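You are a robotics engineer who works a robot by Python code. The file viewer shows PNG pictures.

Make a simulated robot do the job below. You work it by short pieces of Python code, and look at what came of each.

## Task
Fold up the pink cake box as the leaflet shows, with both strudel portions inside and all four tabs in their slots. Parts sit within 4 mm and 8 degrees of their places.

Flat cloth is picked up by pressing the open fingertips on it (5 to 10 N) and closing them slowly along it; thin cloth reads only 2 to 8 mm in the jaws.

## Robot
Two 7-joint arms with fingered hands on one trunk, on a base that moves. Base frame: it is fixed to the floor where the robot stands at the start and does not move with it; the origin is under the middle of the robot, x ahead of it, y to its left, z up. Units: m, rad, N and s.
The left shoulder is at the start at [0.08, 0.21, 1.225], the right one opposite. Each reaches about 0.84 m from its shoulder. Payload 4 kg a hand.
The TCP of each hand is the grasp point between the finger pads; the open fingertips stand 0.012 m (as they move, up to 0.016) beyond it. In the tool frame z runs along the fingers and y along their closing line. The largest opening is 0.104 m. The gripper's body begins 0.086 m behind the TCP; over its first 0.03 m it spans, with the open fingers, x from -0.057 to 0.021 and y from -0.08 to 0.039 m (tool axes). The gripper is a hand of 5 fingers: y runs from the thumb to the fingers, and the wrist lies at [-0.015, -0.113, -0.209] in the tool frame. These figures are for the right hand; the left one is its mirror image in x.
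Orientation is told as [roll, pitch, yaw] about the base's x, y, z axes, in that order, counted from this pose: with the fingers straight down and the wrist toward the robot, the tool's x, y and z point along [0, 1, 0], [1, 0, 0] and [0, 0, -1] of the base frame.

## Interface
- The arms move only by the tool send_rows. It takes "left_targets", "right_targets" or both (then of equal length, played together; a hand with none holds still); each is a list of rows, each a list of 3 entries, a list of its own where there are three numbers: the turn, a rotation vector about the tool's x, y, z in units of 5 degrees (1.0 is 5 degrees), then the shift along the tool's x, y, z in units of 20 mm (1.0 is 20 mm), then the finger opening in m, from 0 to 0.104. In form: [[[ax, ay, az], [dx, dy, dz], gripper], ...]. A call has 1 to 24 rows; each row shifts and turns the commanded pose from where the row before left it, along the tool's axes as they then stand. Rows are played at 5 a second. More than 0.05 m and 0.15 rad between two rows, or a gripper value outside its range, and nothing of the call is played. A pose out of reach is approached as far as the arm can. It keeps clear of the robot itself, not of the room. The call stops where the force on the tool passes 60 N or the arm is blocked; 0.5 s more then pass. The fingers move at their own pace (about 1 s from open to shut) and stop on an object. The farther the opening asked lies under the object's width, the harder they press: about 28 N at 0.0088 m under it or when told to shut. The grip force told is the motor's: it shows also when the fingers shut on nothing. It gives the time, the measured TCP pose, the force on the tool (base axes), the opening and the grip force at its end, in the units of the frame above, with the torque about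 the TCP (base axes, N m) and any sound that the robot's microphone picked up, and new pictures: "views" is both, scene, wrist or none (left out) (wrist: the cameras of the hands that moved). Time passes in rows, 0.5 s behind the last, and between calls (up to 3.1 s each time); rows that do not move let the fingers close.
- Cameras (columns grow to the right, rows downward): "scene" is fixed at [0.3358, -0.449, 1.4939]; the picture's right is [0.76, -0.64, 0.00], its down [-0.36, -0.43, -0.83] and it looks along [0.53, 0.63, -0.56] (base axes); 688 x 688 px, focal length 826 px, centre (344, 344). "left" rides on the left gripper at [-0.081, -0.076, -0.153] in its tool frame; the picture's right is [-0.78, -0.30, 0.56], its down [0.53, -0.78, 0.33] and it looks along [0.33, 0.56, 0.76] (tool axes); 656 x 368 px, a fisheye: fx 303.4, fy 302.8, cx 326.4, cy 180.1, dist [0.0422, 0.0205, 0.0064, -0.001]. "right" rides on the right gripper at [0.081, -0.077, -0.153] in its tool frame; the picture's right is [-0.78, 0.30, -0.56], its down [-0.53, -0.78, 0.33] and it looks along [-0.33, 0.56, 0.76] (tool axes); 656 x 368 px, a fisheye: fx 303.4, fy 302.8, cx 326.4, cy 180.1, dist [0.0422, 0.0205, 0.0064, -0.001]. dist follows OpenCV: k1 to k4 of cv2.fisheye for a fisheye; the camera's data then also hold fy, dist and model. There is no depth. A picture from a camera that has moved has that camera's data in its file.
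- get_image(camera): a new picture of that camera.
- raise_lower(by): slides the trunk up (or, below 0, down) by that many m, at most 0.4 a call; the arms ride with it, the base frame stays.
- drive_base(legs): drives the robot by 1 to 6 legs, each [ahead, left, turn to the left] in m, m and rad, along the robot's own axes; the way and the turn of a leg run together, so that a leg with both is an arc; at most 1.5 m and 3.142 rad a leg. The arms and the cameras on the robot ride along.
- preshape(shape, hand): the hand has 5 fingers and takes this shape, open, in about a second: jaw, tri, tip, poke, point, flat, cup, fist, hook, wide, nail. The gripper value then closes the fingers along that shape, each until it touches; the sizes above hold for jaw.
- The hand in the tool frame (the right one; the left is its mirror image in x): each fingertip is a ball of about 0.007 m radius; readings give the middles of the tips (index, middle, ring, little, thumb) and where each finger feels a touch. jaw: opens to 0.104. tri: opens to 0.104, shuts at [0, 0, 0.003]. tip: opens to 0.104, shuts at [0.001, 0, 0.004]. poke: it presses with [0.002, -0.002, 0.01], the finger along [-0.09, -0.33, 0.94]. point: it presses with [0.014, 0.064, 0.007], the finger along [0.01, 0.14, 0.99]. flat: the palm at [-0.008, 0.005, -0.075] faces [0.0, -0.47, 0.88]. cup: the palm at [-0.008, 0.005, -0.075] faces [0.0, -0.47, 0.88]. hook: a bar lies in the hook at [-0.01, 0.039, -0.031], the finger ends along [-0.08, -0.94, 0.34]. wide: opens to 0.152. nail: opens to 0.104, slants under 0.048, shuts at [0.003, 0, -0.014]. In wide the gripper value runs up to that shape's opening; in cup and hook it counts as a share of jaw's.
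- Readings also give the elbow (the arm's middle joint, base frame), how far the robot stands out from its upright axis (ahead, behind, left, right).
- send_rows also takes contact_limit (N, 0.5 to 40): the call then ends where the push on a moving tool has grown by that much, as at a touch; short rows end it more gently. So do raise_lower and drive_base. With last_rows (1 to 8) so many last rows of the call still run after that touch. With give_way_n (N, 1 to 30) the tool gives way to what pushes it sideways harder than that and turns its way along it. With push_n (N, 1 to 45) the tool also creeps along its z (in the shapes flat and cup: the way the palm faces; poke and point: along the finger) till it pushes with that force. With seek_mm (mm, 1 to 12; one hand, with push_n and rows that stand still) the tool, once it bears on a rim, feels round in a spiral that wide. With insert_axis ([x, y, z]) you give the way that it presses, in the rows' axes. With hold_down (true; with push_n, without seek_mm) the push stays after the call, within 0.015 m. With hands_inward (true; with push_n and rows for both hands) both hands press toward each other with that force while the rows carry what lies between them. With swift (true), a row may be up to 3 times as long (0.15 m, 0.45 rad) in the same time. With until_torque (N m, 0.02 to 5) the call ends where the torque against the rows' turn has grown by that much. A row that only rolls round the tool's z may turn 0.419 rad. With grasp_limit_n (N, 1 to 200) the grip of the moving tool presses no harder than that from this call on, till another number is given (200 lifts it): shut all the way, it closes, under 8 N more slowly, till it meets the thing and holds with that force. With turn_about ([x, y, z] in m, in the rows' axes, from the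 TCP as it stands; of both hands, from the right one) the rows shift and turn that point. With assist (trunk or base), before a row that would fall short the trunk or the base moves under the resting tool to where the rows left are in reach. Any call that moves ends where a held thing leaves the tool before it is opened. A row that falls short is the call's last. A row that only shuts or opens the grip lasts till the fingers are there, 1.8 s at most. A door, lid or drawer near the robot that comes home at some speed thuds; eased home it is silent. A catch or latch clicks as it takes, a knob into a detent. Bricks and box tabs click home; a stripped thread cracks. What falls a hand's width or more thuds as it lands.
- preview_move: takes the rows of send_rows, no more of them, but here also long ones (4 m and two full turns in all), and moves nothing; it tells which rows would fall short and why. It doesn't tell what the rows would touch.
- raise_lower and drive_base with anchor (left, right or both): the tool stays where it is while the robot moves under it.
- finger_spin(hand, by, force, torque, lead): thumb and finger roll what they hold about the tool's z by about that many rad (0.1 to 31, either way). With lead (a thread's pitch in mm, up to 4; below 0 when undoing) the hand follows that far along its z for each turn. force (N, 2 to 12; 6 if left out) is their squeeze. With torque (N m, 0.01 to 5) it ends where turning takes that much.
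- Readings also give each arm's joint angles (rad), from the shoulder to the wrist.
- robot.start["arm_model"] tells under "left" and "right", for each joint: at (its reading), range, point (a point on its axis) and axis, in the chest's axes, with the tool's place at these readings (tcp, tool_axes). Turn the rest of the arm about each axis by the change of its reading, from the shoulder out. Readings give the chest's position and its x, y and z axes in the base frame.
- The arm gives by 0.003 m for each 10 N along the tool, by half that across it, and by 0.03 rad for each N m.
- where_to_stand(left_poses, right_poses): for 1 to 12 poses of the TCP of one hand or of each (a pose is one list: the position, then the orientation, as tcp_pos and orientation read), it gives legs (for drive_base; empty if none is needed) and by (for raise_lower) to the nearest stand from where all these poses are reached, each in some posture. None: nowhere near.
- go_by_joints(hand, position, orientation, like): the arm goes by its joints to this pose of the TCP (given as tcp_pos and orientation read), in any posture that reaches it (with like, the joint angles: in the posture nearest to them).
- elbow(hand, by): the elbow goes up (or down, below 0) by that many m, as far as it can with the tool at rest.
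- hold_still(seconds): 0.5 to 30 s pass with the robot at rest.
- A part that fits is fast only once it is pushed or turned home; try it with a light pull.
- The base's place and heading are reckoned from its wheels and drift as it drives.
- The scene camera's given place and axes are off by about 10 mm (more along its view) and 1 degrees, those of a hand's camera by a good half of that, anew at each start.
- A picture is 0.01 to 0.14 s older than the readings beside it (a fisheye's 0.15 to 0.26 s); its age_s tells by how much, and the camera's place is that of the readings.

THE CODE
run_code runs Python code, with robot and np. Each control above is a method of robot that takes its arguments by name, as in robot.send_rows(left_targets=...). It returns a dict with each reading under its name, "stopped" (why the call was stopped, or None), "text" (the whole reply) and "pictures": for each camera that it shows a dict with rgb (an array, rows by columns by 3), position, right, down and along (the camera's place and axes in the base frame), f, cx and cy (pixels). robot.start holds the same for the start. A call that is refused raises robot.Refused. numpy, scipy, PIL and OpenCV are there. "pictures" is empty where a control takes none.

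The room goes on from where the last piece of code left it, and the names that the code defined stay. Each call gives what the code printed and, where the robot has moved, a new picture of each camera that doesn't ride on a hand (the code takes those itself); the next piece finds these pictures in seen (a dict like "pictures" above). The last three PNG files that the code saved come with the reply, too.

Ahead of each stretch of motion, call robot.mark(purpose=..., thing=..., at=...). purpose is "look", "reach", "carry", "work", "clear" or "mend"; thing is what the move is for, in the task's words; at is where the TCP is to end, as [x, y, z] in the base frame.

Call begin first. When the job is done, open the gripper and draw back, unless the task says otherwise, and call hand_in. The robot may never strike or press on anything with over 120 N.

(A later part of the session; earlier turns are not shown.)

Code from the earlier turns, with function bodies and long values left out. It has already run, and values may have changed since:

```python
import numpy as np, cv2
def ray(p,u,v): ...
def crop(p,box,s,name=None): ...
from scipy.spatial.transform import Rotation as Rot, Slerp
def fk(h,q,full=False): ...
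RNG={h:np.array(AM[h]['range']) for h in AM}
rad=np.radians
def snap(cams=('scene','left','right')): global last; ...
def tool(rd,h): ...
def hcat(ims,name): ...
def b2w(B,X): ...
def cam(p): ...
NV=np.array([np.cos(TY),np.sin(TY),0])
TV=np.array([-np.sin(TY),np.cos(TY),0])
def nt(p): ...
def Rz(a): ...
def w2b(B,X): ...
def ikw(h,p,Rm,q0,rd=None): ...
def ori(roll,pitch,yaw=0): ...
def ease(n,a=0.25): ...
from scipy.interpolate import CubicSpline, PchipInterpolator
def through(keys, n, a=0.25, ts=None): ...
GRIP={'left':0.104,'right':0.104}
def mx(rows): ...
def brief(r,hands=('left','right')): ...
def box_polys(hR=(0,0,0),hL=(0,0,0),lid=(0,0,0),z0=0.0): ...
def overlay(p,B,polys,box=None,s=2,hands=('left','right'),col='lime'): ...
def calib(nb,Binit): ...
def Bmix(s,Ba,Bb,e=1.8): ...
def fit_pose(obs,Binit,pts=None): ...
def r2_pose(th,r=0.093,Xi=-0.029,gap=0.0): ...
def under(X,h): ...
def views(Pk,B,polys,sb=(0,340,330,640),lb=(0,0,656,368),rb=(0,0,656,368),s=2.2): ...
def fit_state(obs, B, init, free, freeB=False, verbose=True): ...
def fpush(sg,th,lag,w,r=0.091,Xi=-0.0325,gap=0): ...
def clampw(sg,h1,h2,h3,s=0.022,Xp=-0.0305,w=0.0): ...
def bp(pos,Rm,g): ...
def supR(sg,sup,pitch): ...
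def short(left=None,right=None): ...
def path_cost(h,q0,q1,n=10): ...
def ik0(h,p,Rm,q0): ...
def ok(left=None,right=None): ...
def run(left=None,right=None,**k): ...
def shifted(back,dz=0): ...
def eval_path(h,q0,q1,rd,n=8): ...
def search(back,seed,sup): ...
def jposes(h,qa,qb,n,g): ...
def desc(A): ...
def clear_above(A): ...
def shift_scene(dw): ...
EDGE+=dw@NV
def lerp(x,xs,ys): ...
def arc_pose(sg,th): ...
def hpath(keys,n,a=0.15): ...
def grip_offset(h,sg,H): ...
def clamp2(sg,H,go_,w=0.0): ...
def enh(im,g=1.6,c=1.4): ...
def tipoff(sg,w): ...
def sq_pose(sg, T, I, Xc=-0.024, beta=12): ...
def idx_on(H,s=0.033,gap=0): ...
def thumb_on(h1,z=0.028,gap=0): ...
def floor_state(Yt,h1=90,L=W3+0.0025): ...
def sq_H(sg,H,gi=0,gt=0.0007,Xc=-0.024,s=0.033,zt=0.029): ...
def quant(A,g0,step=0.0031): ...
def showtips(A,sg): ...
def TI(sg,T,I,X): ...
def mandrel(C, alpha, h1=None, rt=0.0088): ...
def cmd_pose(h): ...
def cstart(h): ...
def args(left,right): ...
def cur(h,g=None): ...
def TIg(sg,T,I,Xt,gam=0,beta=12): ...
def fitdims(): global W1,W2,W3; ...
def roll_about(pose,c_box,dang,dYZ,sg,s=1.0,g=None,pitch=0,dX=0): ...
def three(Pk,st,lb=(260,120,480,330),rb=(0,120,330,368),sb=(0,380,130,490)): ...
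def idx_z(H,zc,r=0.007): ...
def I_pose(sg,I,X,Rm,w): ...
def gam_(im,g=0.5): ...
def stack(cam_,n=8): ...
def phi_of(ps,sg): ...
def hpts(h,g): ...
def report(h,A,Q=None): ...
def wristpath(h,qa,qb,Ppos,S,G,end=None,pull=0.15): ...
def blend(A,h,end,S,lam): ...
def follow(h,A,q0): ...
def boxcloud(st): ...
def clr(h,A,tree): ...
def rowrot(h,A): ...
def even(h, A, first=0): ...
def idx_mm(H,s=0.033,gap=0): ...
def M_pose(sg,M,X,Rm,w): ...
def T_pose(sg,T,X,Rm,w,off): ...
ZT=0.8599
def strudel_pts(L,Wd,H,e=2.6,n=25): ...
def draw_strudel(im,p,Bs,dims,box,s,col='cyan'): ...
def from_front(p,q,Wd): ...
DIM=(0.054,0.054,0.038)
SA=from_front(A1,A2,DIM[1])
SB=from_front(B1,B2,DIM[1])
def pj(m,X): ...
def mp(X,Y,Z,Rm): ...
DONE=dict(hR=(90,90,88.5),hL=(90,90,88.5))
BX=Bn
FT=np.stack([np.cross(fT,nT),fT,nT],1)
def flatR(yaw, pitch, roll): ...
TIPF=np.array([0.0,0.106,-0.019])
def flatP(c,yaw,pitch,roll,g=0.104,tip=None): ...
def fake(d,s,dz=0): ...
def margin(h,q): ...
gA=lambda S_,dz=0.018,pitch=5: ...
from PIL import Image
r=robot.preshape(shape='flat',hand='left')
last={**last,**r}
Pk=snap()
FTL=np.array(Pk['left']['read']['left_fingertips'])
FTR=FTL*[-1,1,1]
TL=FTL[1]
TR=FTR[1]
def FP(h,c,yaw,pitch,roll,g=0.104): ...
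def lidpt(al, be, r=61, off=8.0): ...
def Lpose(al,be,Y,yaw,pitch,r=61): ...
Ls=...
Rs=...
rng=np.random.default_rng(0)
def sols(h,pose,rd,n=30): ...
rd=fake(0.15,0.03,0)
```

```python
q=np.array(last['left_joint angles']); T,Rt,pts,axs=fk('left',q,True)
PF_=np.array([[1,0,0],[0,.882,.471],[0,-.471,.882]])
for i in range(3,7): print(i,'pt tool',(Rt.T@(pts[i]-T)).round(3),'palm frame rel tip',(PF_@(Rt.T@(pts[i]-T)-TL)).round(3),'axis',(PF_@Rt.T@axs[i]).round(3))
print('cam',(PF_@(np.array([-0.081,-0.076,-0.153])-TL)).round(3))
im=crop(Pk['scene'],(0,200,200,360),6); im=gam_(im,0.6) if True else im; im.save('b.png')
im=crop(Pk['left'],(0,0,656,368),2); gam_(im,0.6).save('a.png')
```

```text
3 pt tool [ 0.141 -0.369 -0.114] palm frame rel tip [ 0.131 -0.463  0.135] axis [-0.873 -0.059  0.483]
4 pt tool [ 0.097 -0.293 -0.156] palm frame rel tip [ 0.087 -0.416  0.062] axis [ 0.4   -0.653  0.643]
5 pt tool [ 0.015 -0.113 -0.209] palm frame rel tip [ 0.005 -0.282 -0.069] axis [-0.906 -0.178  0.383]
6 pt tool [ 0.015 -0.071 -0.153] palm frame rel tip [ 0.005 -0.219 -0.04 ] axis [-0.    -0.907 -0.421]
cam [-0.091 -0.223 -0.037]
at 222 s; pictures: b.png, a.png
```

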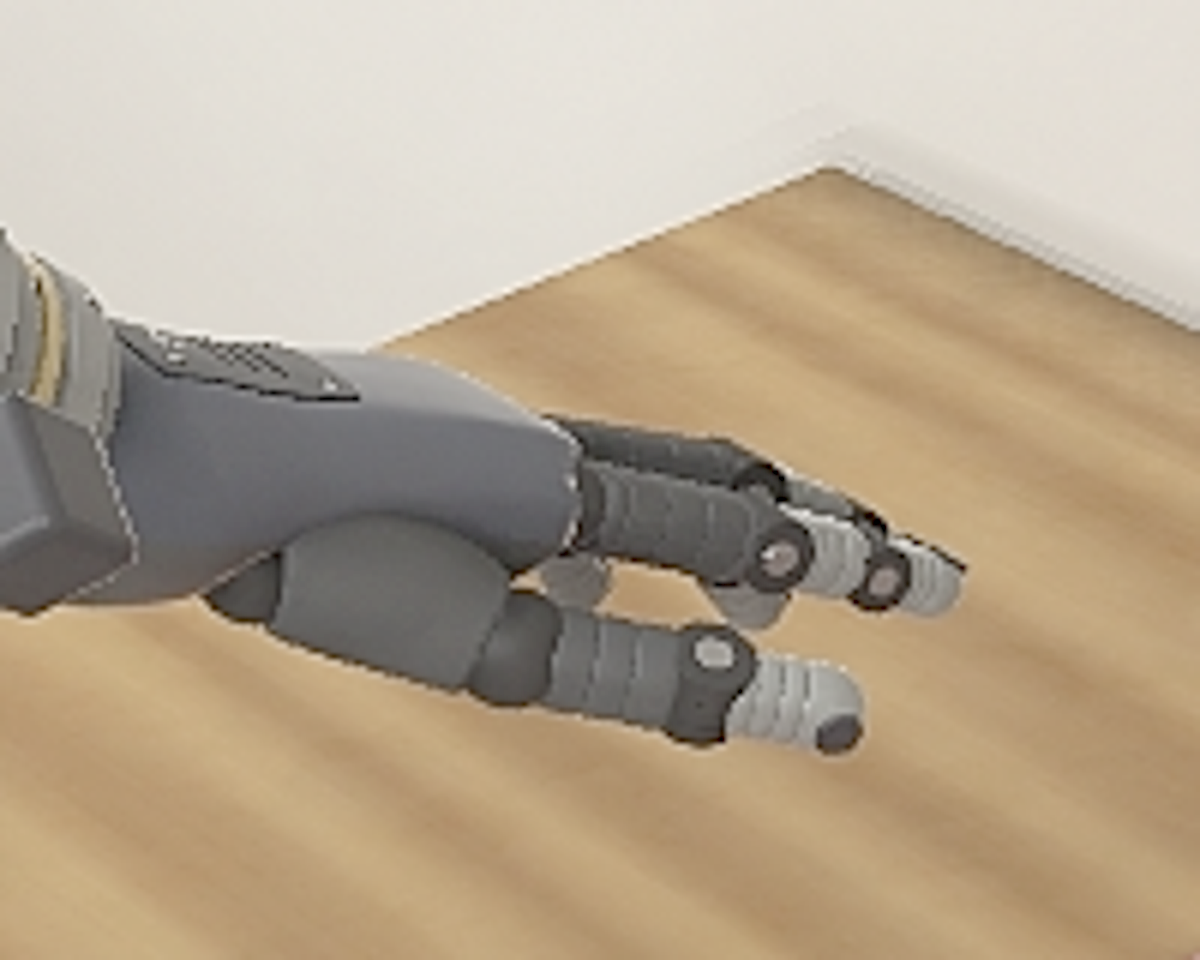

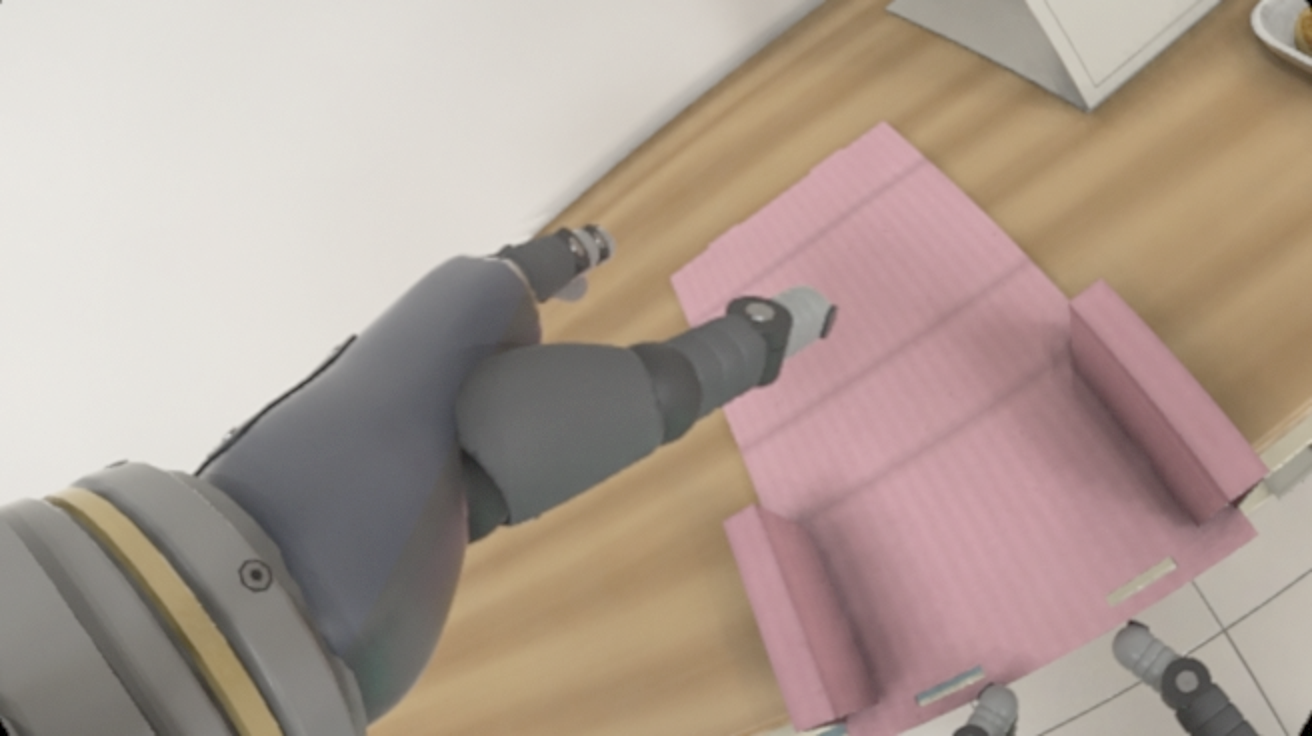

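```python
p_=Pk['left']; c_=cam(p_); Tl,Rl=tool(p_['read'],'left'); a0=Tl+Rl@np.array([0.015,-0.071,-0.153]); ax=Rl@np.array([0,0.042,0.056]); ax/=np.linalg.norm(ax)
for uv in [(60,231),(25,247),(181,345),(2,254)]:
    d_=ray(c_,*uv); d_=d_[1] if isinstance(d_,tuple) else d_; n_=np.cross(d_,ax); print('flange r',abs((a0-c_['position'])@n_/np.linalg.norm(n_)).round(4))
KN=np.array([[-0.011,-0.004,-0.078],[0.009,-0.002,-0.078],[0.027,-0.007,-0.076],[0.043,-0.018,-0.073],[-0.025,-0.07,-0.06]])@PF_   # knuckles, left
def fingers(h,pose,n=12,T_=None):
    T_=(FTL if h=='left' else FTR) if T_ is None else T_; K=KN*([1,1,1] if h=='left' else [-1,1,1]); s=np.linspace(0,1,n)[None,:,None]
    P=T_[:,None]*(1-s)+K[:,None]*s; rad_=7+2.5*s[0,:,0]
    return w2b(BX,P@pose[1].T+pose[0])*1000,rad_
def panel_frame(al,be,tilt=0):
    a=rad(al); b=rad(al+be); H=np.array([46,-0.75])+49*np.array([np.cos(a),np.sin(a)])
    if tilt:
        t=rad(tilt); Q=np.array([[np.cos(t),-np.sin(t)],[np.sin(t),np.cos(t)]]); E=np.array([XE,-1.5]); H=E+Q@(H-E); b+=t
    return np.array([H[0],0,H[1]]),np.array([np.cos(b),0,np.sin(b)]),np.array([np.sin(b),0,-np.cos(b)])
XE=-33
def pclear(pose,al,be,tilt=0,h='left'):
    H,u,m=panel_frame(al,be,tilt); P,rr=fingers(h,pose,40); dm=(P-H)@m-0.75; dy=np.clip(P[...,1]-84,0,None)
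    d=np.where(dy>0,np.where(dm>0,np.hypot(dm,dy),dy),dm)-rr
    return d.min(1)
def Lkey(al,be,Y,yaw,pitch,roll,r=58,tilt=0,gap=0):
    H,u,m=panel_frame(al,be,tilt); off=40
    for _ in range(25):
        c=H+r*u+off*m; c[1]=Y; P_=FP('left',c,yaw,pitch,roll); d=pclear(P_,al,be,tilt); off-=0.8*(d.min()-gap)
    return P_,c,d
KEYS=[(0,0,62,-65,28,-160,9),(22,0,58,-65,25,-145,0),(45,0,54,-66,21,-125,0),(68,0,52,-68,18,-103,0),(90,0,50,-70,15,-82,0),(90,22,50,-72,16,-62,0),(90,45,50,-72,18,-42,0),(90,68,50,-71,20,-20,0),(90,90,50,-70,22,0,0)]
for d,s in [(0.18,0.05),(0.18,0.08),(0.16,0.05)]:
    rd=fake(d,s); q=np.array([0.22,0.67,-0.05,0.67,1.65,-1.37,1.26]); print(d,s)
    for al,be,Y,yaw,pitch,roll,tilt in KEYS:
        P_,c,dd=Lkey(al,be,Y,yaw,pitch,roll,tilt=tilt); q,e,pts=ikw('left',P_[0],P_[1],q,rd)
        print(al,be,'tip',c.round(),'clear',dd.round(1),'e',round(e,3),'m',round(margin('left',q),2),q.round(2),'wrist z',round((pts[5][2]-ZT)*1000),'elbow',nt(pts[3]).round(2))
```

```text
flange r 0.0291
flange r 0.0282
flange r 0.0202
flange r 0.0286
0.18 0.05
0 0 tip [155.  62.   0.] clear [10.4  9.6  4.3  0.  34.2] e 0.0 m 0.61 [ 0.27  0.6  -0.2   0.8   1.64 -1.4   1.1 ] wrist z 75 elbow [-0.21  0.51  0.97]
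22 0 tip [156.  58.  14.] clear [ 6.5  7.1  3.1  0.  24.4] e 0.0 m 0.53 [ 0.3   0.67 -0.29  0.72  1.7  -1.48  0.83] wrist z 80 elbow [-0.19  0.52  0.98]
45 0 tip [142.  54.  54.] clear [ 7.   7.7  3.5  0.  13. ] e 0.0 m 0.46 [ 0.39  0.73 -0.5   0.79  1.8  -1.54  0.59] wrist z 116 elbow [-0.19  0.54  0.99]
68 0 tip [107.  52.  90.] clear [ 3.   4.  -0.   1.4  3.3] e 0.0 m 0.46 [ 0.57  0.76 -0.81  0.99  1.9  -1.55  0.35] wrist z 159 elbow [-0.2   0.58  1.  ]
90 0 tip [ 71.  50. 106.] clear [ 9.6 10.5  6.1  7.4  0. ] e 0.0 m 0.48 [ 0.72  0.79 -1.01  1.17  1.92 -1.53  0.08] wrist z 185 elbow [-0.21  0.61  1.01]
90 22 tip [ 39.  50. 108.] clear [ 8.5  8.1  1.1 10.8 -0. ] e 0.0 m 0.54 [ 0.85  0.85 -1.19  1.35  1.87 -1.47 -0.14] wrist z 215 elbow [-0.22  0.64  1.02]
90 45 tip [15. 50. 99.] clear [ 9.6  5.7  0.  14.4  9.3] e 0.0 m 0.64 [ 0.96  0.87 -1.32  1.54  1.74 -1.37 -0.31] wrist z 234 elbow [-0.24  0.66  1.03]
90 68 tip [-4. 50. 80.] clear [ 8.2  2.7  0.  16.8 16.9] e 0.0 m 0.74 [ 1.07  0.85 -1.43  1.72  1.51 -1.27 -0.5 ] wrist z 238 elbow [-0.27  0.67  1.02]
90 90 tip [-12.  50.  57.] clear [ 8.3  0.7  0.  16.9 26. ] e 0.0 m 0.72 [ 1.15  0.76 -1.52  1.83  1.25 -1.2  -0.7 ] wrist z 228 elbow [-0.29  0.66  1.01]
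0.18 0.08
0 0 tip [155.  62.   0.] clear [10.4  9.6  4.3  0.  34.2] e 0.0 m 0.66 [ 0.18  0.58 -0.14  0.83  1.61 -1.35  1.11] wrist z 75 elbow [-0.21  0.52  0.96]
22 0 tip [156.  58.  14.] clear [ 6.5  7.1  3.1  0.  24.4] e 0.0 m 0.58 [ 0.21  0.65 -0.23  0.75  1.66 -1.43  0.85] wrist z 80 elbow [-0.19  0.53  0.98]
45 0 tip [142.  54.  54.] clear [ 7.   7.7  3.5  0.  13. ] e 0.0 m 0.51 [ 0.31  0.7  -0.44  0.82  1.76 -1.5   0.61] wrist z 116 elbow [-0.19  0.55  0.98]
68 0 tip [107.  52.  90.] clear [ 3.   4.  -0.   1.4  3.3] e 0.0 m 0.5 [ 0.49  0.73 -0.75  1.02  1.85 -1.51  0.38] wrist z 159 elbow [-0.2   0.59  0.99]
90 0 tip [ 71.  50. 106.] clear [ 9.6 10.5  6.1  7.4  0. ] e 0.0 m 0.53 [ 0.65  0.76 -0.97  1.2   1.87 -1.48  0.11] wrist z 185 elbow [-0.21  0.63  1.  ]
90 22 tip [ 39.  50. 108.] clear [ 8.5  8.1  1.1 10.8 -0. ] e 0.0 m 0.58 [ 0.78  0.82 -1.16  1.37  1.82 -1.42 -0.09] wrist z 215 elbow [-0.22  0.65  1.02]
90 45 tip [15. 50. 99.] clear [ 9.6  5.7  0.  14.4  9.3] e 0.0 m 0.68 [ 0.89  0.85 -1.3   1.56  1.69 -1.33 -0.25] wrist z 234 elbow [-0.23  0.68  1.02]
90 68 tip [-4. 50. 80.] clear [ 8.2  2.7  0.  16.8 16.9] e 0.0 m 0.77 [ 0.98  0.82 -1.42  1.73  1.45 -1.24 -0.43] wrist z 238 elbow [-0.25  0.68  1.02]
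90 90 tip [-12.  50.  57.] clear [ 8.3  0.7  0.  16.9 26. ] e 0.0 m 0.73 [ 1.05  0.74 -1.5   1.84  1.18 -1.18 -0.62] wrist z 228 elbow [-0.27  0.68  1.  ]
0.16 0.05
0 0 tip [155.  62.   0.] clear [10.4  9.6  4.3  0.  34.2] e 0.0 m 0.6 [ 0.22  0.69 -0.13  0.67  1.61 -1.41  1.05] wrist z 75 elbow [-0.21  0.5   0.98]
22 0 tip [156.  58.  14.] clear [ 6.5  7.1  3.1  0.  24.4] e 0.0 m 0.51 [ 0.23  0.76 -0.19  0.57  1.65 -1.5   0.78] wrist z 80 elbow [-0.19  0.51  0.99]
45 0 tip [142.  54.  54.] clear [ 7.   7.7  3.5  0.  13. ] e 0.0 m 0.44 [ 0.32  0.8  -0.41  0.65  1.76 -1.57  0.54] wrist z 116 elbow [-0.19  0.53  1.  ]
68 0 tip [107.  52.  90.] clear [ 3.   4.  -0.   1.4  3.3] e 0.0 m 0.43 [ 0.49  0.82 -0.73  0.87  1.89 -1.57  0.31] wrist z 159 elbow [-0.2   0.57  1.01]
90 0 tip [ 71.  50. 106.] clear [ 9.6 10.5  6.1  7.4  0. ] e 0.0 m 0.46 [ 0.64  0.83 -0.95  1.07  1.92 -1.55  0.05] wrist z 185 elbow [-0.22  0.6   1.01]
90 22 tip [ 39.  50. 108.] clear [ 8.5  8.1  1.1 10.8 -0. ] e 0.0 m 0.53 [ 0.77  0.87 -1.14  1.26  1.87 -1.48 -0.16] wrist z 215 elbow [-0.23  0.63  1.03]
90 45 tip [15. 50. 99.] clear [ 9.6  5.7  0.  14.4  9.3] e 0.0 m 0.63 [ 0.89  0.89 -1.27  1.46  1.75 -1.38 -0.34] wrist z 234 elbow [-0.25  0.65  1.03]
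90 68 tip [-4. 50. 80.] clear [ 8.2  2.7  0.  16.8 16.9] e 0.0 m 0.74 [ 1.    0.86 -1.38  1.64  1.53 -1.27 -0.52] wrist z 238 elbow [-0.27  0.66  1.03]
90 90 tip [-12.  50.  57.] clear [ 8.3  0.7  0.  16.9 26. ] e 0.0 m 0.8 [ 1.07  0.78 -1.45  1.76  1.27 -1.2  -0.72] wrist z 228 elbow [-0.29  0.65  1.01]
at 222 s; pictures: none, as the robot has not moved
```

```python
from scipy.spatial import cKDTree
DD,SS=0.18,0.06; SH=DD*NV+SS*TV
def fromnt(n,t,z): return (n+EDGE)*NV+t*TV+np.array([0,0,z])
N=24; S=np.clip(ease(N,0.15),0,1)
# right
endR=(SA[:3]+[0,0,0.125]-0.01*NV-SH,ori(0,0,np.degrees(SA[3])),0.078)
qa=np.array(last['right_joint angles']); qb,e,_=ikw('right',endR[0],endR[1],[0.15,0.5,0,1.4,0.05,-1.2,-0.1]); print(qb.round(2),e)
p0=cstart('right')[0]; I=np.eye(3)
keys=[(p0,I,0.038),(fromnt(-0.075,0.205,0.872),I,0.038),(fromnt(-0.125,0.08,0.93),I,0.05),(endR[0],I,0.078)]
Pp=through(keys,N,0.2,ts=[0,0.17,0.52,1])
A0,Q=wristpath('right',qa,qb,[p[0] for p in Pp],S,[p[2] for p in Pp],end=endR)
print(rowrot('right',A0).sum())
for lam in (1,0.87,0.75,0.6):
    A=blend(A0,'right',endR,S,lam); print(lam,rowrot('right',A).sum())
print(Q.round(2))
```

```text
[ 1.08  0.91 -1.    1.72  0.7  -1.48  0.27] 1.6288635612067756e-16
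3.489
1 3.489
0.87 3.173
0.75 2.8960000000000004
0.6 2.579
[[-1.31  0.84  1.99  1.35 -2.24  1.03 -0.22]
 [-1.38  0.8   1.98  1.37 -2.17  0.96 -0.2 ]
 [-1.48  0.74  1.96  1.39 -2.05  0.86 -0.18]
 [-1.6   0.71  1.98  1.42 -1.91  0.74 -0.16]
 [-1.69  0.73  2.01  1.46 -1.77  0.62 -0.14]
 [-1.74  0.79  2.05  1.49 -1.63  0.51 -0.11]
 [-1.76  0.88  2.07  1.54 -1.49  0.39 -0.09]
 [-1.76  0.97  2.08  1.61 -1.35  0.27 -0.07]
 [-1.74  1.07  2.08  1.69 -1.21  0.15 -0.05]
 [-1.7   1.16  2.06  1.77 -1.07  0.03 -0.02]
 [-1.66  1.23  2.05  1.85 -0.93 -0.09  0.  ]
 [-1.6   1.28  2.03  1.92 -0.79 -0.21  0.02]
 [-1.53  1.32  2.03  1.98 -0.65 -0.33  0.05]
 [-1.46  1.33  2.03  2.04 -0.51 -0.45  0.07]
 [-1.39  1.32  2.03  2.09 -0.37 -0.57  0.09]
 [-1.31  1.28  2.04  2.12 -0.24 -0.69  0.12]
 [-1.24  1.22  2.06  2.13 -0.1  -0.8   0.14]
 [-1.16  1.13  2.06  2.13  0.04 -0.92  0.16]
 [-1.08  0.99  2.03  2.1   0.18 -1.04  0.19]
 [-0.99  0.77  1.92  2.05  0.32 -1.16  0.21]
 [-0.71  0.46  1.55  1.96  0.46 -1.28  0.23]
 [-0.31  0.39  1.16  1.86  0.58 -1.38  0.25]
 [ 0.02  0.39  0.84  1.77  0.66 -1.45  0.26]
 [ 0.26  0.41  0.56  1.71  0.7  -1.48  0.27]]
at 222 s; pictures: scene
```

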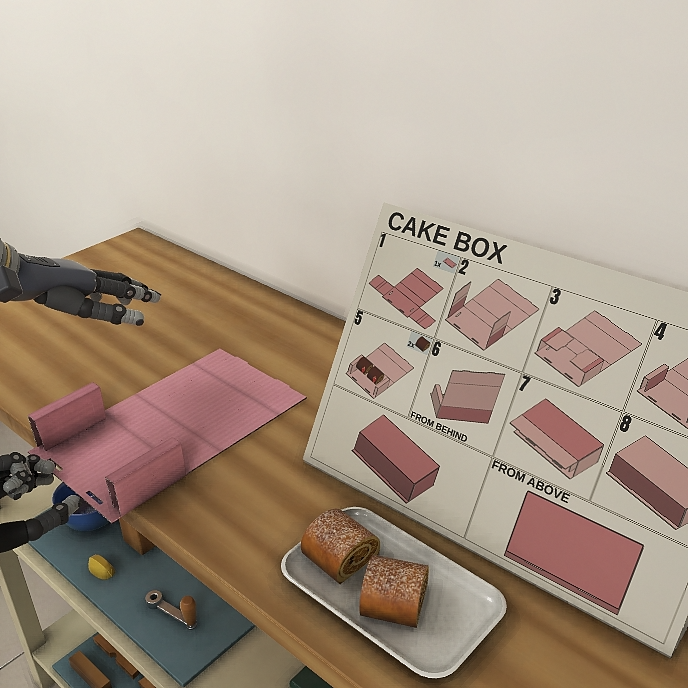

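```python
for q0 in ([0.15,0.5,0,1.6,0.05,-1.3,-0.1],[-0.4,0.55,0.6,1.7,-0.4,-1.3,0],[-0.8,0.8,1.2,1.7,-0.8,-1.2,0.3],[-1.1,1.1,1.7,1.7,-1.2,-1.2,0.6]):
    qb,e,pts=ik0('right',endR[0],endR[1],q0); 
    A0,Q=wristpath('right',qa,qb,[p[0] for p in Pp],S,[p[2] for p in Pp],end=endR)
    print(qb.round(2),round(e,4),rowrot('right',A0).sum().round(2),Q[-1].round(2))
    for lam in (1,0.85,0.7):
        A=quant(even('right',blend(A0,'right',endR,S,lam)),GRIP['right']); t,m=short(right=A); print('  ',lam,rowrot('right',A).sum().round(2),m,[l[:230] for l in t])
```

```text
[ 0.32  0.64  0.08  1.71  0.15 -1.73 -0.26] 0.0 2.66 [ 0.03  0.68  0.68  1.71  0.15 -1.73 -0.26]
   1 2.66 {'right_targets': (np.float64(0.0248), np.float64(0.143))} ["right hand would fall short: row 14, 15, 16, 17, 18, 19, 20, 21, 22, 23, 24 (row 14: the arm would meet the robot's body; short by 0.021 m and 0.14 rad; another posture of the arm reaches the last pose; with assist the robot looks"]
   0.85 2.44 {'right_targets': (np.float64(0.0248), np.float64(0.143))} ["right hand would fall short: row 14, 15, 16, 17, 18, 19, 20, 21, 22, 23, 24 (row 14: the arm would meet the robot's body; short by 0.021 m and 0.14 rad; another posture of the arm reaches the last pose; with assist the robot looks"]
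   0.7 2.25 {'right_targets': (np.float64(0.0248), np.float64(0.143))} ["right hand would fall short: row 14, 15, 16, 17, 18, 19, 20, 21, 22, 23, 24 (row 14: the arm would meet the robot's body; short by 0.02 m and 0.14 rad; another posture of the arm reaches the last pose; with assist the robot looks "]
[-0.09  0.74  0.65  1.71 -0.14 -1.73 -0.55] 0.0 2.38 [-0.18  0.83  0.94  1.71 -0.14 -1.73 -0.55]
   1 2.38 {'right_targets': (np.float64(0.0248), np.float64(0.143))} ["right hand would fall short: row 13, 14, 15, 16, 17, 18, 19, 20, 21, 22, 23, 24 (row 13: the arm would meet the robot's body; short by 0.007 m and 0.052 rad; another posture of the arm reaches the last pose; with assist the robot "]
   0.85 2.23 {'right_targets': (np.float64(0.0248), np.float64(0.143))} ["right hand would fall short: row 13, 14, 15, 16, 17, 18, 19, 20, 21, 22, 23, 24 (row 13: the arm would meet the robot's body; short by 0.014 m and 0.087 rad; another posture of the arm reaches the last pose; with assist the robot "]
   0.7 2.11 {'right_targets': (np.float64(0.0248), np.float64(0.143))} ["right hand would fall short: row 13, 14, 15, 16, 17, 18, 19, 20, 21, 22, 23, 24 (row 13: the arm would meet the robot's body; short by 0.011 m and 0.07 rad; another posture of the arm reaches the last pose; with assist the robot l"]
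[-0.31  0.92  1.01  1.71 -0.38 -1.67 -0.78] 0.0 2.32 [-0.32  0.99  1.14  1.71 -0.38 -1.67 -0.78]
   1 2.32 {'right_targets': (np.float64(0.0248), np.float64(0.143))} ["right hand would fall short: row 13, 14, 15, 16, 17, 18, 19, 20, 21, 22, 23, 24 (row 13: the arm would meet the robot's body; short by 0.014 m and 0.087 rad; another posture of the arm reaches the last pose; with assist the robot "]
   0.85 2.2 {'right_targets': (np.float64(0.0248), np.float64(0.143))} ["right hand would fall short: row 13, 14, 15, 16, 17, 18, 19, 20, 21, 22, 23, 24 (row 13: the arm would meet the robot's body; short by 0.021 m and 0.14 rad; another posture of the arm reaches the last pose; with assist the robot l"]
   0.7 2.09 {'right_targets': (np.float64(0.0248), np.float64(0.138))} ["right hand would fall short: row 13, 14, 15, 16, 17, 18, 19, 20, 21, 22, 23, 24 (row 13: the arm would meet the robot's body; short by 0.021 m and 0.122 rad; another posture of the arm reaches the last pose; with assist the robot "]
[-0.43  1.15  1.3   1.72 -0.61 -1.55 -1.01] 0.0 2.31 [-0.42  1.19  1.34  1.71 -0.61 -1.55 -1.01]
   1 2.31 {'right_targets': (np.float64(0.0248), np.float64(0.143))} ["right hand would fall short: row 13, 14, 15, 16, 17, 18, 19, 20, 21, 22, 23, 24 (row 13: the arm would meet the robot's body; short by 0.021 m and 0.14 rad; another posture of the arm reaches the last pose; with assist the robot l"]
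   0.85 2.19 {'right_targets': (np.float64(0.0248), np.float64(0.14))} ["right hand would fall short: row 13, 14, 15, 16, 17, 18, 19, 20, 21, 22, 23, 24 (row 13: the arm would meet the robot's body; short by 0.021 m and 0.122 rad; another posture of the arm reaches the last pose; with assist the robot "]
   0.7 2.09 {'right_targets': (np.float64(0.0248), np.float64(0.131))} ["right hand would fall short: row 13, 14, 15, 16, 17, 18, 19, 20, 21, 22, 23, 24 (row 13: the arm would meet the robot's body; short by 0.021 m and 0.122 rad; another posture of the arm reaches the last pose; with assist the robot "]
at 222 s; pictures: scene
```

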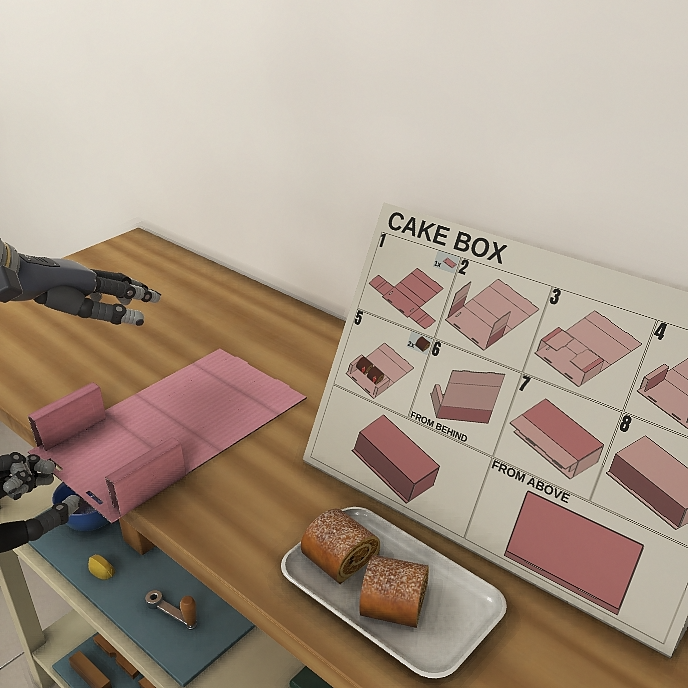

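```python
def tryR(mid,ts,q0,lam,pitch=0,endn=0.0,z=0.125,verbose=True,S_=None):
    endR=(SA[:3]+[0,0,z]+endn*NV-SH,ori(0,pitch,np.degrees(SA[3])),0.078)
    keys=[(p0,I,0.038)]+[(fromnt(*m),I,0.038+0.012*i) for i,m in enumerate(mid)]+[(endR[0],I,0.078)]
    Pp=through(keys,N,0.2,ts=ts); qb,e,pts=ik0('right',endR[0],endR[1],q0); S_=S if S_ is None else S_
    A0,Q=wristpath('right',qa,qb,[p[0] for p in Pp],S_,[p[2] for p in Pp],end=endR)
    A=quant(even('right',blend(A0,'right',endR,S_,lam)),GRIP['right']); t,m=short(right=A)
    if verbose: print(mid,lam,pitch,endn,qb.round(2),rowrot('right',A).sum().round(2),[l[:130] for l in t])
    return A,Q,t
print(ori(0,15,0)[:,2])
for mid,ts in [([(-0.065,0.205,0.875),(-0.06,0.08,0.95)],[0,0.17,0.52,1]),([(-0.065,0.2,0.88),(-0.04,0.03,0.97)],[0,0.17,0.55,1]),([(-0.065,0.21,0.88),(-0.03,0.15,0.98)],[0,0.17,0.5,1])]:
    for q0 in ([0.15,0.5,0,1.6,0.05,-1.3,-0.1],[-0.4,0.55,0.6,1.7,-0.4,-1.3,0]):
        tryR(mid,ts,q0,1,0,0.015)
```

```text
[ 0.25881905  0.         -0.96592583]
[(-0.065, 0.205, 0.875), (-0.06, 0.08, 0.95)] 1 0 0.015 [ 0.31  0.69  0.07  1.62  0.14 -1.68 -0.25] 2.28 ["right hand would fall short: row 15, 16, 17, 18, 19, 20, 21, 22, 23, 24 (row 15: the arm would meet the robot's body; short by 0.0"]
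[(-0.065, 0.205, 0.875), (-0.06, 0.08, 0.95)] 1 0 0.015 [-0.08  0.79  0.63  1.62 -0.16 -1.68 -0.53] 2.22 ["right hand would fall short: row 15, 16, 17, 18, 19, 20, 21, 22, 23, 24 (row 15: the arm would meet the robot's body; short by 0.0"]
[(-0.065, 0.2, 0.88), (-0.04, 0.03, 0.97)] 1 0 0.015 [ 0.31  0.69  0.07  1.62  0.14 -1.68 -0.25] 2.3 ["right hand would fall short: row 16, 17, 18, 19, 20, 21, 22, 23, 24 (row 16: the arm would meet the robot's body; short by 0.01 m "]
[(-0.065, 0.2, 0.88), (-0.04, 0.03, 0.97)] 1 0 0.015 [-0.08  0.79  0.63  1.62 -0.16 -1.68 -0.53] 2.28 ["right hand would fall short: row 16, 17, 18, 19, 20, 21, 22, 23, 24 (row 16: the arm would meet the robot's body; short by 0.019 m"]
[(-0.065, 0.21, 0.88), (-0.03, 0.15, 0.98)] 1 0 0.015 [ 0.31  0.69  0.07  1.62  0.14 -1.68 -0.25] 2.12 ["right hand would fall short: row 16, 17, 18, 19, 20, 21, 22, 23, 24 (row 16: the arm would meet the robot's body; short by 0.024 m"]
[(-0.065, 0.21, 0.88), (-0.03, 0.15, 0.98)] 1 0 0.015 [-0.08  0.79  0.63  1.62 -0.16 -1.68 -0.53] 2.11 ["right hand would fall short: row 14, 15, 16, 17, 18, 19, 20, 21, 22, 23, 24 (row 14: the arm would meet the robot's body; short by"]
at 222 s; pictures: scene
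```

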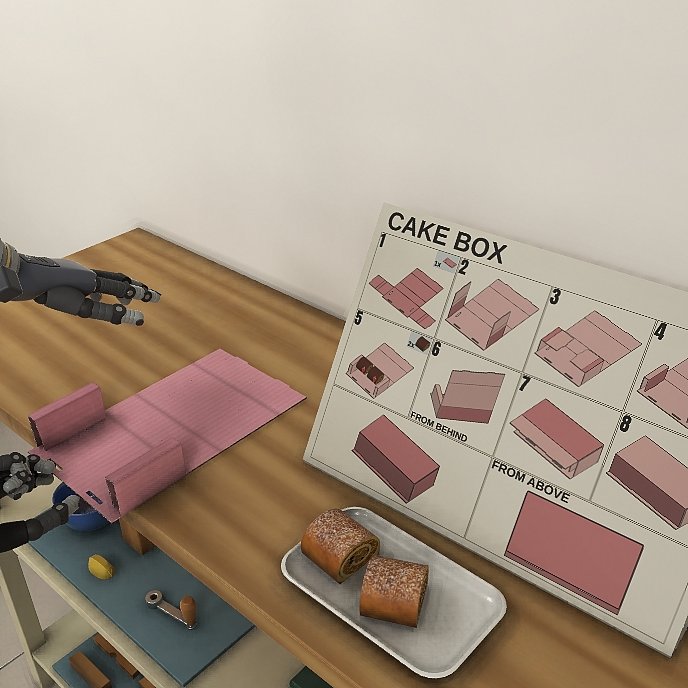

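```python
mid,ts=[(-0.068,0.2,0.878),(-0.06,0.07,0.95)],[0,0.17,0.52,1]
A,Q,t=tryR(mid,ts,[0.15,0.5,0,1.6,0.05,-1.3,-0.1],1,0,0.01); print(t); print(Q.round(2)[::3])
print(robot.preview_move(**args(None,A[:12]))['text'])
for lam in (1.5,2,3,-1,-2):
    tryR(mid,ts,[0.15,0.5,0,1.6,0.05,-1.3,-0.1],lam,0,0.01)
```

```text
[(-0.068, 0.2, 0.878), (-0.06, 0.07, 0.95)] 1 0 0.01 [ 0.31  0.68  0.08  1.64  0.14 -1.69 -0.25] 2.31 ["right hand would fall short: row 15, 16, 17, 18, 19, 20, 21, 22, 23, 24 (row 15: the arm would meet the robot's body; short by 0.0"]
["right hand would fall short: row 15, 16, 17, 18, 19, 20, 21, 22, 23, 24 (row 15: the arm would meet the robot's body; short by 0.01 m and 0.052 rad; another posture of the arm reaches the last pose; with assist the robot looks for a place from which the rows are in reach)"]
[[-1.31  0.85  2.    1.35 -2.25  1.03 -0.22]
 [-1.59  0.77  2.01  1.44 -1.98  0.72 -0.23]
 [-1.7   0.86  1.98  1.52 -1.64  0.33 -0.23]
 [-1.62  0.95  1.84  1.65 -1.3  -0.06 -0.23]
 [-1.46  0.95  1.66  1.78 -0.96 -0.44 -0.24]
 [-1.22  0.8   1.47  1.89 -0.62 -0.83 -0.24]
 [-0.72  0.58  1.05  1.91 -0.28 -1.22 -0.25]
 [-0.07  0.63  0.62  1.75  0.04 -1.58 -0.25]]
every row is in reach
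right fingertips at the last pose, as now bent (base frame): [[0.551, 0.159, 0.953], [0.551, 0.144, 0.961], [0.492, 0.144, 0.996], [0.487, 0.136, 1.007], [0.506, 0.137, 0.932]]
[(-0.068, 0.2, 0.878), (-0.06, 0.07, 0.95)] 1.5 0 0.01 [ 0.31  0.68  0.08  1.64  0.14 -1.69 -0.25] 2.83 ['every row is in reach']
[(-0.068, 0.2, 0.878), (-0.06, 0.07, 0.95)] 2 0 0.01 [ 0.31  0.68  0.08  1.64  0.14 -1.69 -0.25] 3.45 ['every row is in reach']
[(-0.068, 0.2, 0.878), (-0.06, 0.07, 0.95)] 3 0 0.01 [ 0.31  0.68  0.08  1.64  0.14 -1.69 -0.25] 4.8 ['every row is in reach']
[(-0.068, 0.2, 0.878), (-0.06, 0.07, 0.95)] -1 0 0.01 [ 0.31  0.68  0.08  1.64  0.14 -1.69 -0.25] 2.29 ['every row is in reach']
[(-0.068, 0.2, 0.878), (-0.06, 0.07, 0.95)] -2 0 0.01 [ 0.31  0.68  0.08  1.64  0.14 -1.69 -0.25] 3.45 ['every row is in reach']
at 222 s; pictures: scene
```

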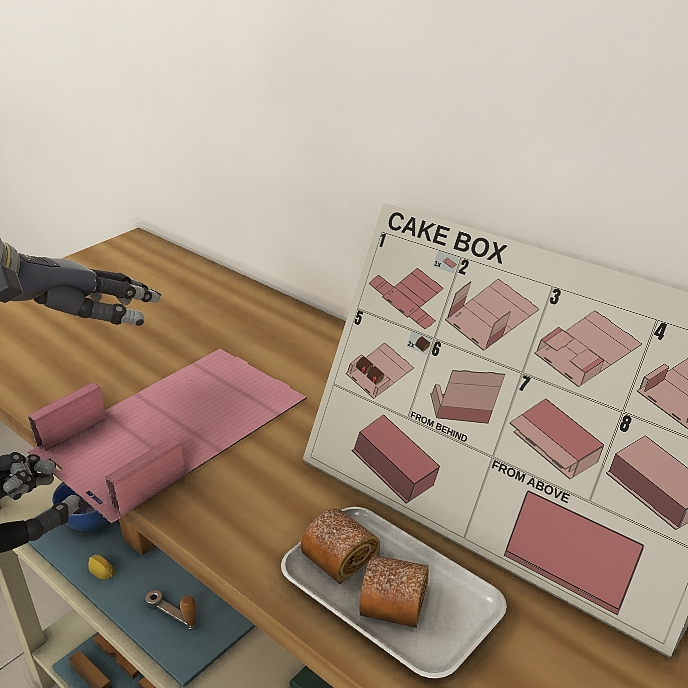

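```python
AX7={'left':np.array([0,0.6,0.8]),'right':np.array([0,0.6,0.8])}; P7={'left':np.array([0.015,-0.071,-0.153]),'right':np.array([-0.015,-0.071,-0.153])}
def probe(h,A,m=6,step=0.5):
    idx=np.unique(np.round(np.linspace(0,len(A)-1,24-m)).astype(int)); B=[A[i] for i in idx]; p,Rm,g=A[-1]; o=[]
    for sg in (1,-1):
        E=[]
        for k in range(1,m+1):
            Rr=Rot.from_rotvec(AX7[h]*sg*k*step).as_matrix(); E.append((p+Rm@(P7[h]-Rr@P7[h]),Rm@Rr,g))
        t,_=short(**{h:B+E}); l=t[0]
        import re
        mm=re.search(r'row (\d+)',l); o.append('all' if 'every row' in l else (int(mm.group(1))-len(B)-1)*step)
    return o
for lam in (1.15,1.3,1.5,1.75,2,0.5,0,-0.5,-1):
    A,Q,t=tryR(mid,ts,[0.15,0.5,0,1.6,0.05,-1.3,-0.1],lam,0,0.01,verbose=False); print(lam,t[0][:40],rowrot('right',A).sum().round(2),probe('right',A))
```

```text
1.15 right hand would fall short: row 16, 17, 2.45 [-3.5, -3.5]
1.3 every row is in reach 2.61 ['all', 'all']
1.5 every row is in reach 2.83 ['all', 'all']
1.75 every row is in reach 3.11 ['all', 'all']
2 every row is in reach 3.45 ['all', 'all']
0.5 right hand would fall short: row 14, 15, 2.0 [-4.0, -4.0]
0 right hand would fall short: row 12, 13, 1.9 [-5.0, -5.0]
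-0.5 every row is in reach 1.99 [0.0, 'all']
-1 every row is in reach 2.29 [0.0, 'all']
at 222 s; pictures: scene
```

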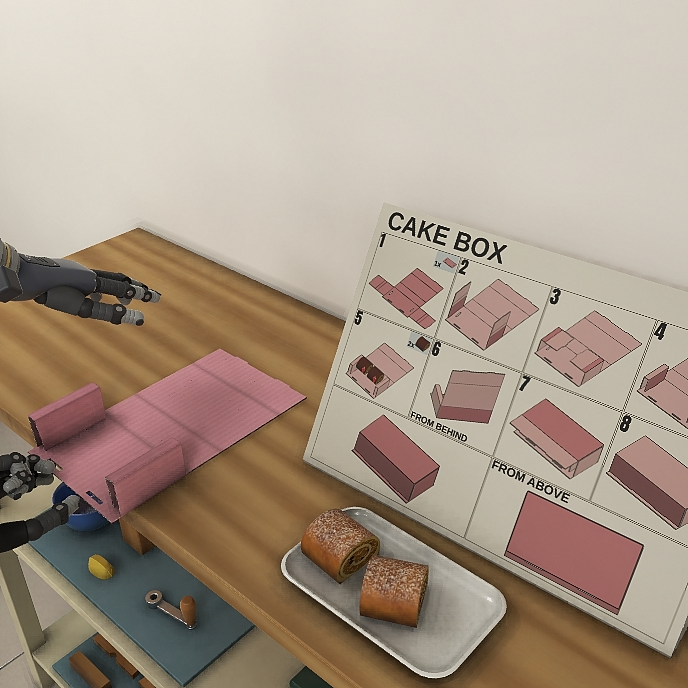

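```python
AR,Q,t=tryR(mid,ts,[0.15,0.5,0,1.6,0.05,-1.3,-0.1],1.5,0,0.01,verbose=False)
tree=cKDTree(boxcloud(DONE))
def tabclr(P):
    q=np.array([nt(x) for x in P]); dn=np.clip(-0.002-q[:,0],0,None); dz=np.maximum(q[:,2]-ZT,ZT-0.04-q[:,2]); return np.where(dn>0,np.hypot(dn,np.clip(dz,0,None)),dz).min()
print('box',clr('right',AR,tree)); print('table',[int(tabclr(hpts('right',g)@Rm.T+p)*1000) for p,Rm,g in AR])
def fpts(h):
    m=np.array([1,1,1]) if h=='left' else np.array([-1,1,1])
    ex=(np.array([[0.005,-0.282,-0.069],[0.005,-0.219,-0.04],[-0.091,-0.223,-0.037],[0.005,-0.12,-0.015],[0.03,-0.15,-0.005],[0.005,-0.17,-0.02]])@PF_+TL)
    s=np.linspace(0,1,4)[None,:,None]; P=(FTL[:,None]*(1-s)+KN[:,None]*s).reshape(-1,3)
    return np.vstack([P,ex])*m,np.r_[np.tile([.007,.008,.009,.010],5),0.042,0.032,0.032,0.022,0.02,0.028]
def fclr(h,A,tree):
    P,rr=fpts(h); o=[];o2=[]
    for p,Rm,g in A:
        W=P@Rm.T+p; o.append(int((tree.query(w2b(BX,W))[0]-rr).min()*1000)); o2.append(int(min(tabclr([w])-r for w,r in zip(W,rr))*1000))
    return o,o2
def ypr(h,pose):
    Rb=Rz(BX[3]).T@pose[1]; F=np.stack([np.cross([1.,0,0],[0,0,-1.]),[1.,0,0],[0,0,-1.]],1)
    y,p,r=Rot.from_matrix(Rb@FT@F.T).as_euler('ZYX',degrees=True); return (w2b(BX,pose[0]+pose[1]@(TL if h=='left' else TR))*1000),y,p,r
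def fpath(h,keys,n,a=0.25,ts=None,g=None):
    # keys: (tip mm, yaw, pitch, roll)
    K=np.array([np.r_[k[0],k[1:]] for k in keys],float)
    if ts is None: ts=np.r_[0,np.cumsum([max(np.linalg.norm(K[i+1,:3]-K[i,:3]),np.linalg.norm(K[i+1,3:]-K[i,3:])*3,1) for i in range(len(K)-1)])]
    ts=np.array(ts,float)/ts[-1]; V=PchipInterpolator(ts,K)(np.clip(ease(n,a),0,1))
    return [FP(h,v[:3],*v[3:],g=GRIP[h] if g is None else g) for v in V]
k0=ypr('left',cur('left')); print(k0)
shb=(Rz(BX[3]).T@SH)*1000
kE=(np.array([185,195,62])-shb,-65,28,-152)
km=((k0[0]+kE[0])/2+[0,12,5],(k0[1]-65)/2,28,(k0[3]-152)/2)
AL=fpath('left',[k0,km,kE],24,0.2,ts=[0,1,2])
print(fclr('left',AL,tree)); print(short(AL,AR)); print(probe('left',AL))
q=np.array(last['left_joint angles'])
for a in AL: q,e,pts=ik0('left',a[0],a[1],q)
print(q.round(2),e,nt(pts[5]).round(3))
```

```text
box [6, 9, 13, 21, 27, 32, 40, 35, 26, 35, 56, 79, 97, 121, 133, 146, 166, 189, 212, 234, 255, 272, 277, 278]
table [26, 28, 33, 40, 45, 47, 53, 61, 71, 83, 93, 102, 107, 112, 116, 120, 124, 128, 130, 130, 128, 124, 120, 117]
(array([138.87468901,  82.38988397, 127.9611909 ]), np.float64(-0.9692824048498107), np.float64(21.227272528720874), np.float64(0.1220482848361842))
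([107, 104, 101, 96, 89, 83, 77, 72, 67, 62, 58, 55, 52, 51, 50, 49, 49, 48, 48, 47, 46, 45, 44, 44], [120, 118, 114, 110, 105, 101, 96, 91, 86, 81, 77, 73, 69, 66, 64, 62, 61, 60, 59, 59, 59, 58, 57, 56])
(['every row is in reach'], {'left_targets': (np.float64(0.0083), np.float64(0.119)), 'right_targets': (np.float64(0.0244), np.float64(0.143))})
['all', 2.5]
[ 0.39  0.92  0.05  0.49  1.41 -1.73  0.96] 3.2207643999811704e-16 [ 0.009  0.338 -0.224]
at 222 s; pictures: scene
```

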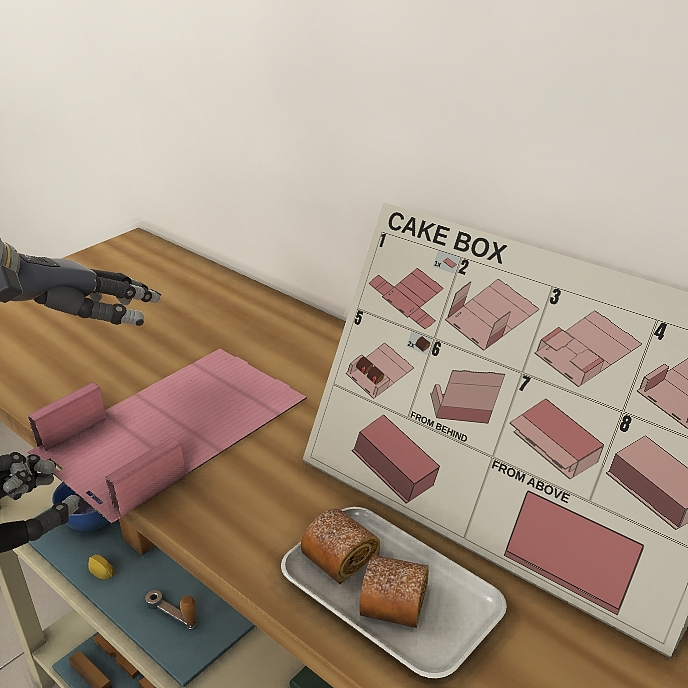

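```python
kE=(np.array([160,190,62])-shb,-65,28,-152)
km=((k0[0]+kE[0])/2+[0,14,5],(k0[1]-65)/2,28,(k0[3]-152)/2)
AL=fpath('left',[k0,km,kE],24,0.2,ts=[0,1,2]); print(fclr('left',AL,tree))
robot.mark(purpose='reach',thing='strudel portion',at=[float(x) for x in SA[:3]+[0,0,0.018]])
r=run(AL,AR)
```

```text
([107, 104, 100, 94, 87, 81, 74, 69, 64, 60, 56, 54, 52, 50, 48, 47, 46, 45, 44, 43, 41, 40, 40, 39], [120, 118, 114, 110, 105, 101, 96, 91, 86, 81, 77, 73, 69, 66, 64, 62, 61, 60, 61, 60, 59, 58, 57, 56])
  left miss mm [ 0.1  1.1 -1. ] deg [-0.1 -0.6  0.1]
  right miss mm [ 2.  -0.5 -1.4] deg [0.1 0.1 0.2]
t 227.7 stopped: None
  left nt [-0.024  0.379  1.014] F [0.0, 0.3, -0.1] T [0.0, 0.01, 0.0] w 0.0001 grip 0.0 q [0.37, 0.787, 0.103, 0.717, 1.388, -1.772, 1.038]
  right nt [-0.0671 -0.1391  0.9865] F [0.1, -0.2, 0.3] T [0.04, -0.04, -0.04] w 0.0742 grip 0.0 q [-0.422, 1.222, 1.344, 1.639, -0.668, -1.477, -1.025]
  > left joints allow a turn about the tool's z of: [1.745, -0.524]
  > right joints allow a turn about the tool's z of: [2.793, -2.269]
at 228 s; pictures: scene
```

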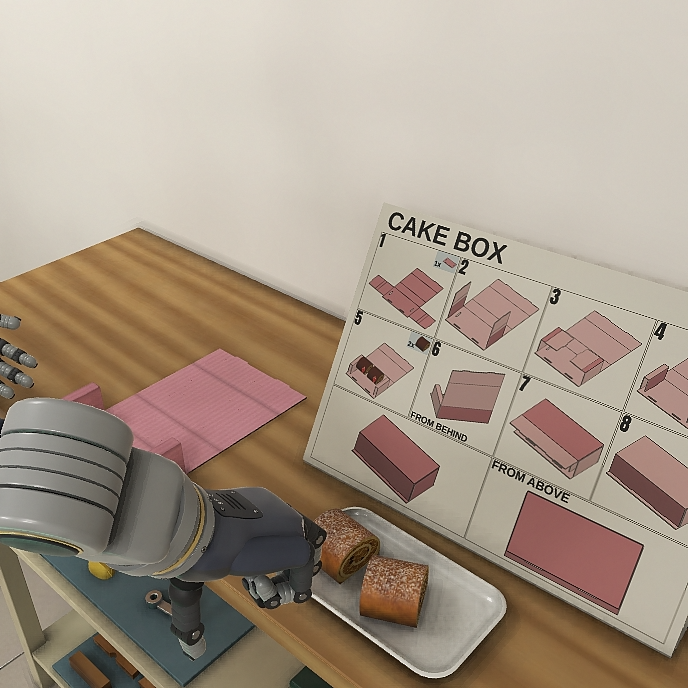

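```python
Pk1=snap()
v=Rz(last['robot x, y, heading'][2]).T@SH; print(v)
r=robot.drive_base(legs=[[float(v[0]),float(v[1]),0.0]]); last={**last,**r}; brief(r); print(last['robot x, y, heading'])
Pk=snap()
def sv(p,box,s,name=None):
    im=overlay(p,BX,box_polys(**DONE),box,s,hands=('right',))
    for Bs in (SA,SB): draw_strudel(im,p,Bs,DIM,box,s)
    if name: im.save(name)
    return im
sv(Pk1['right'],(0,0,656,368),2,'a.png'); sv(Pk['right'],(0,0,656,368),2,'b.png'); sv(Pk['left'],(0,0,656,368),2,'c.png')
```

```text
[0.17977677 0.06066559 0.        ]
t 230.0 stopped: None
  left nt [0.1551 0.4384 1.0154] F [0.1, -0.1, -0.3] T [-0.03, -0.01, 0.03] w 0.0001 grip 0.1 q [0.37, 0.787, 0.103, 0.717, 1.388, -1.772, 1.04]
  right nt [ 0.1086 -0.0792  0.9871] F [-0.5, -0.4, 0.7] T [0.01, -0.02, -0.04] w 0.0744 grip 0.0 q [-0.424, 1.22, 1.346, 1.642, -0.667, -1.475, -1.026]
[0.1282, 0.2801, 0.12]
at 230 s; pictures: scene, a.png, b.png, c.png
```

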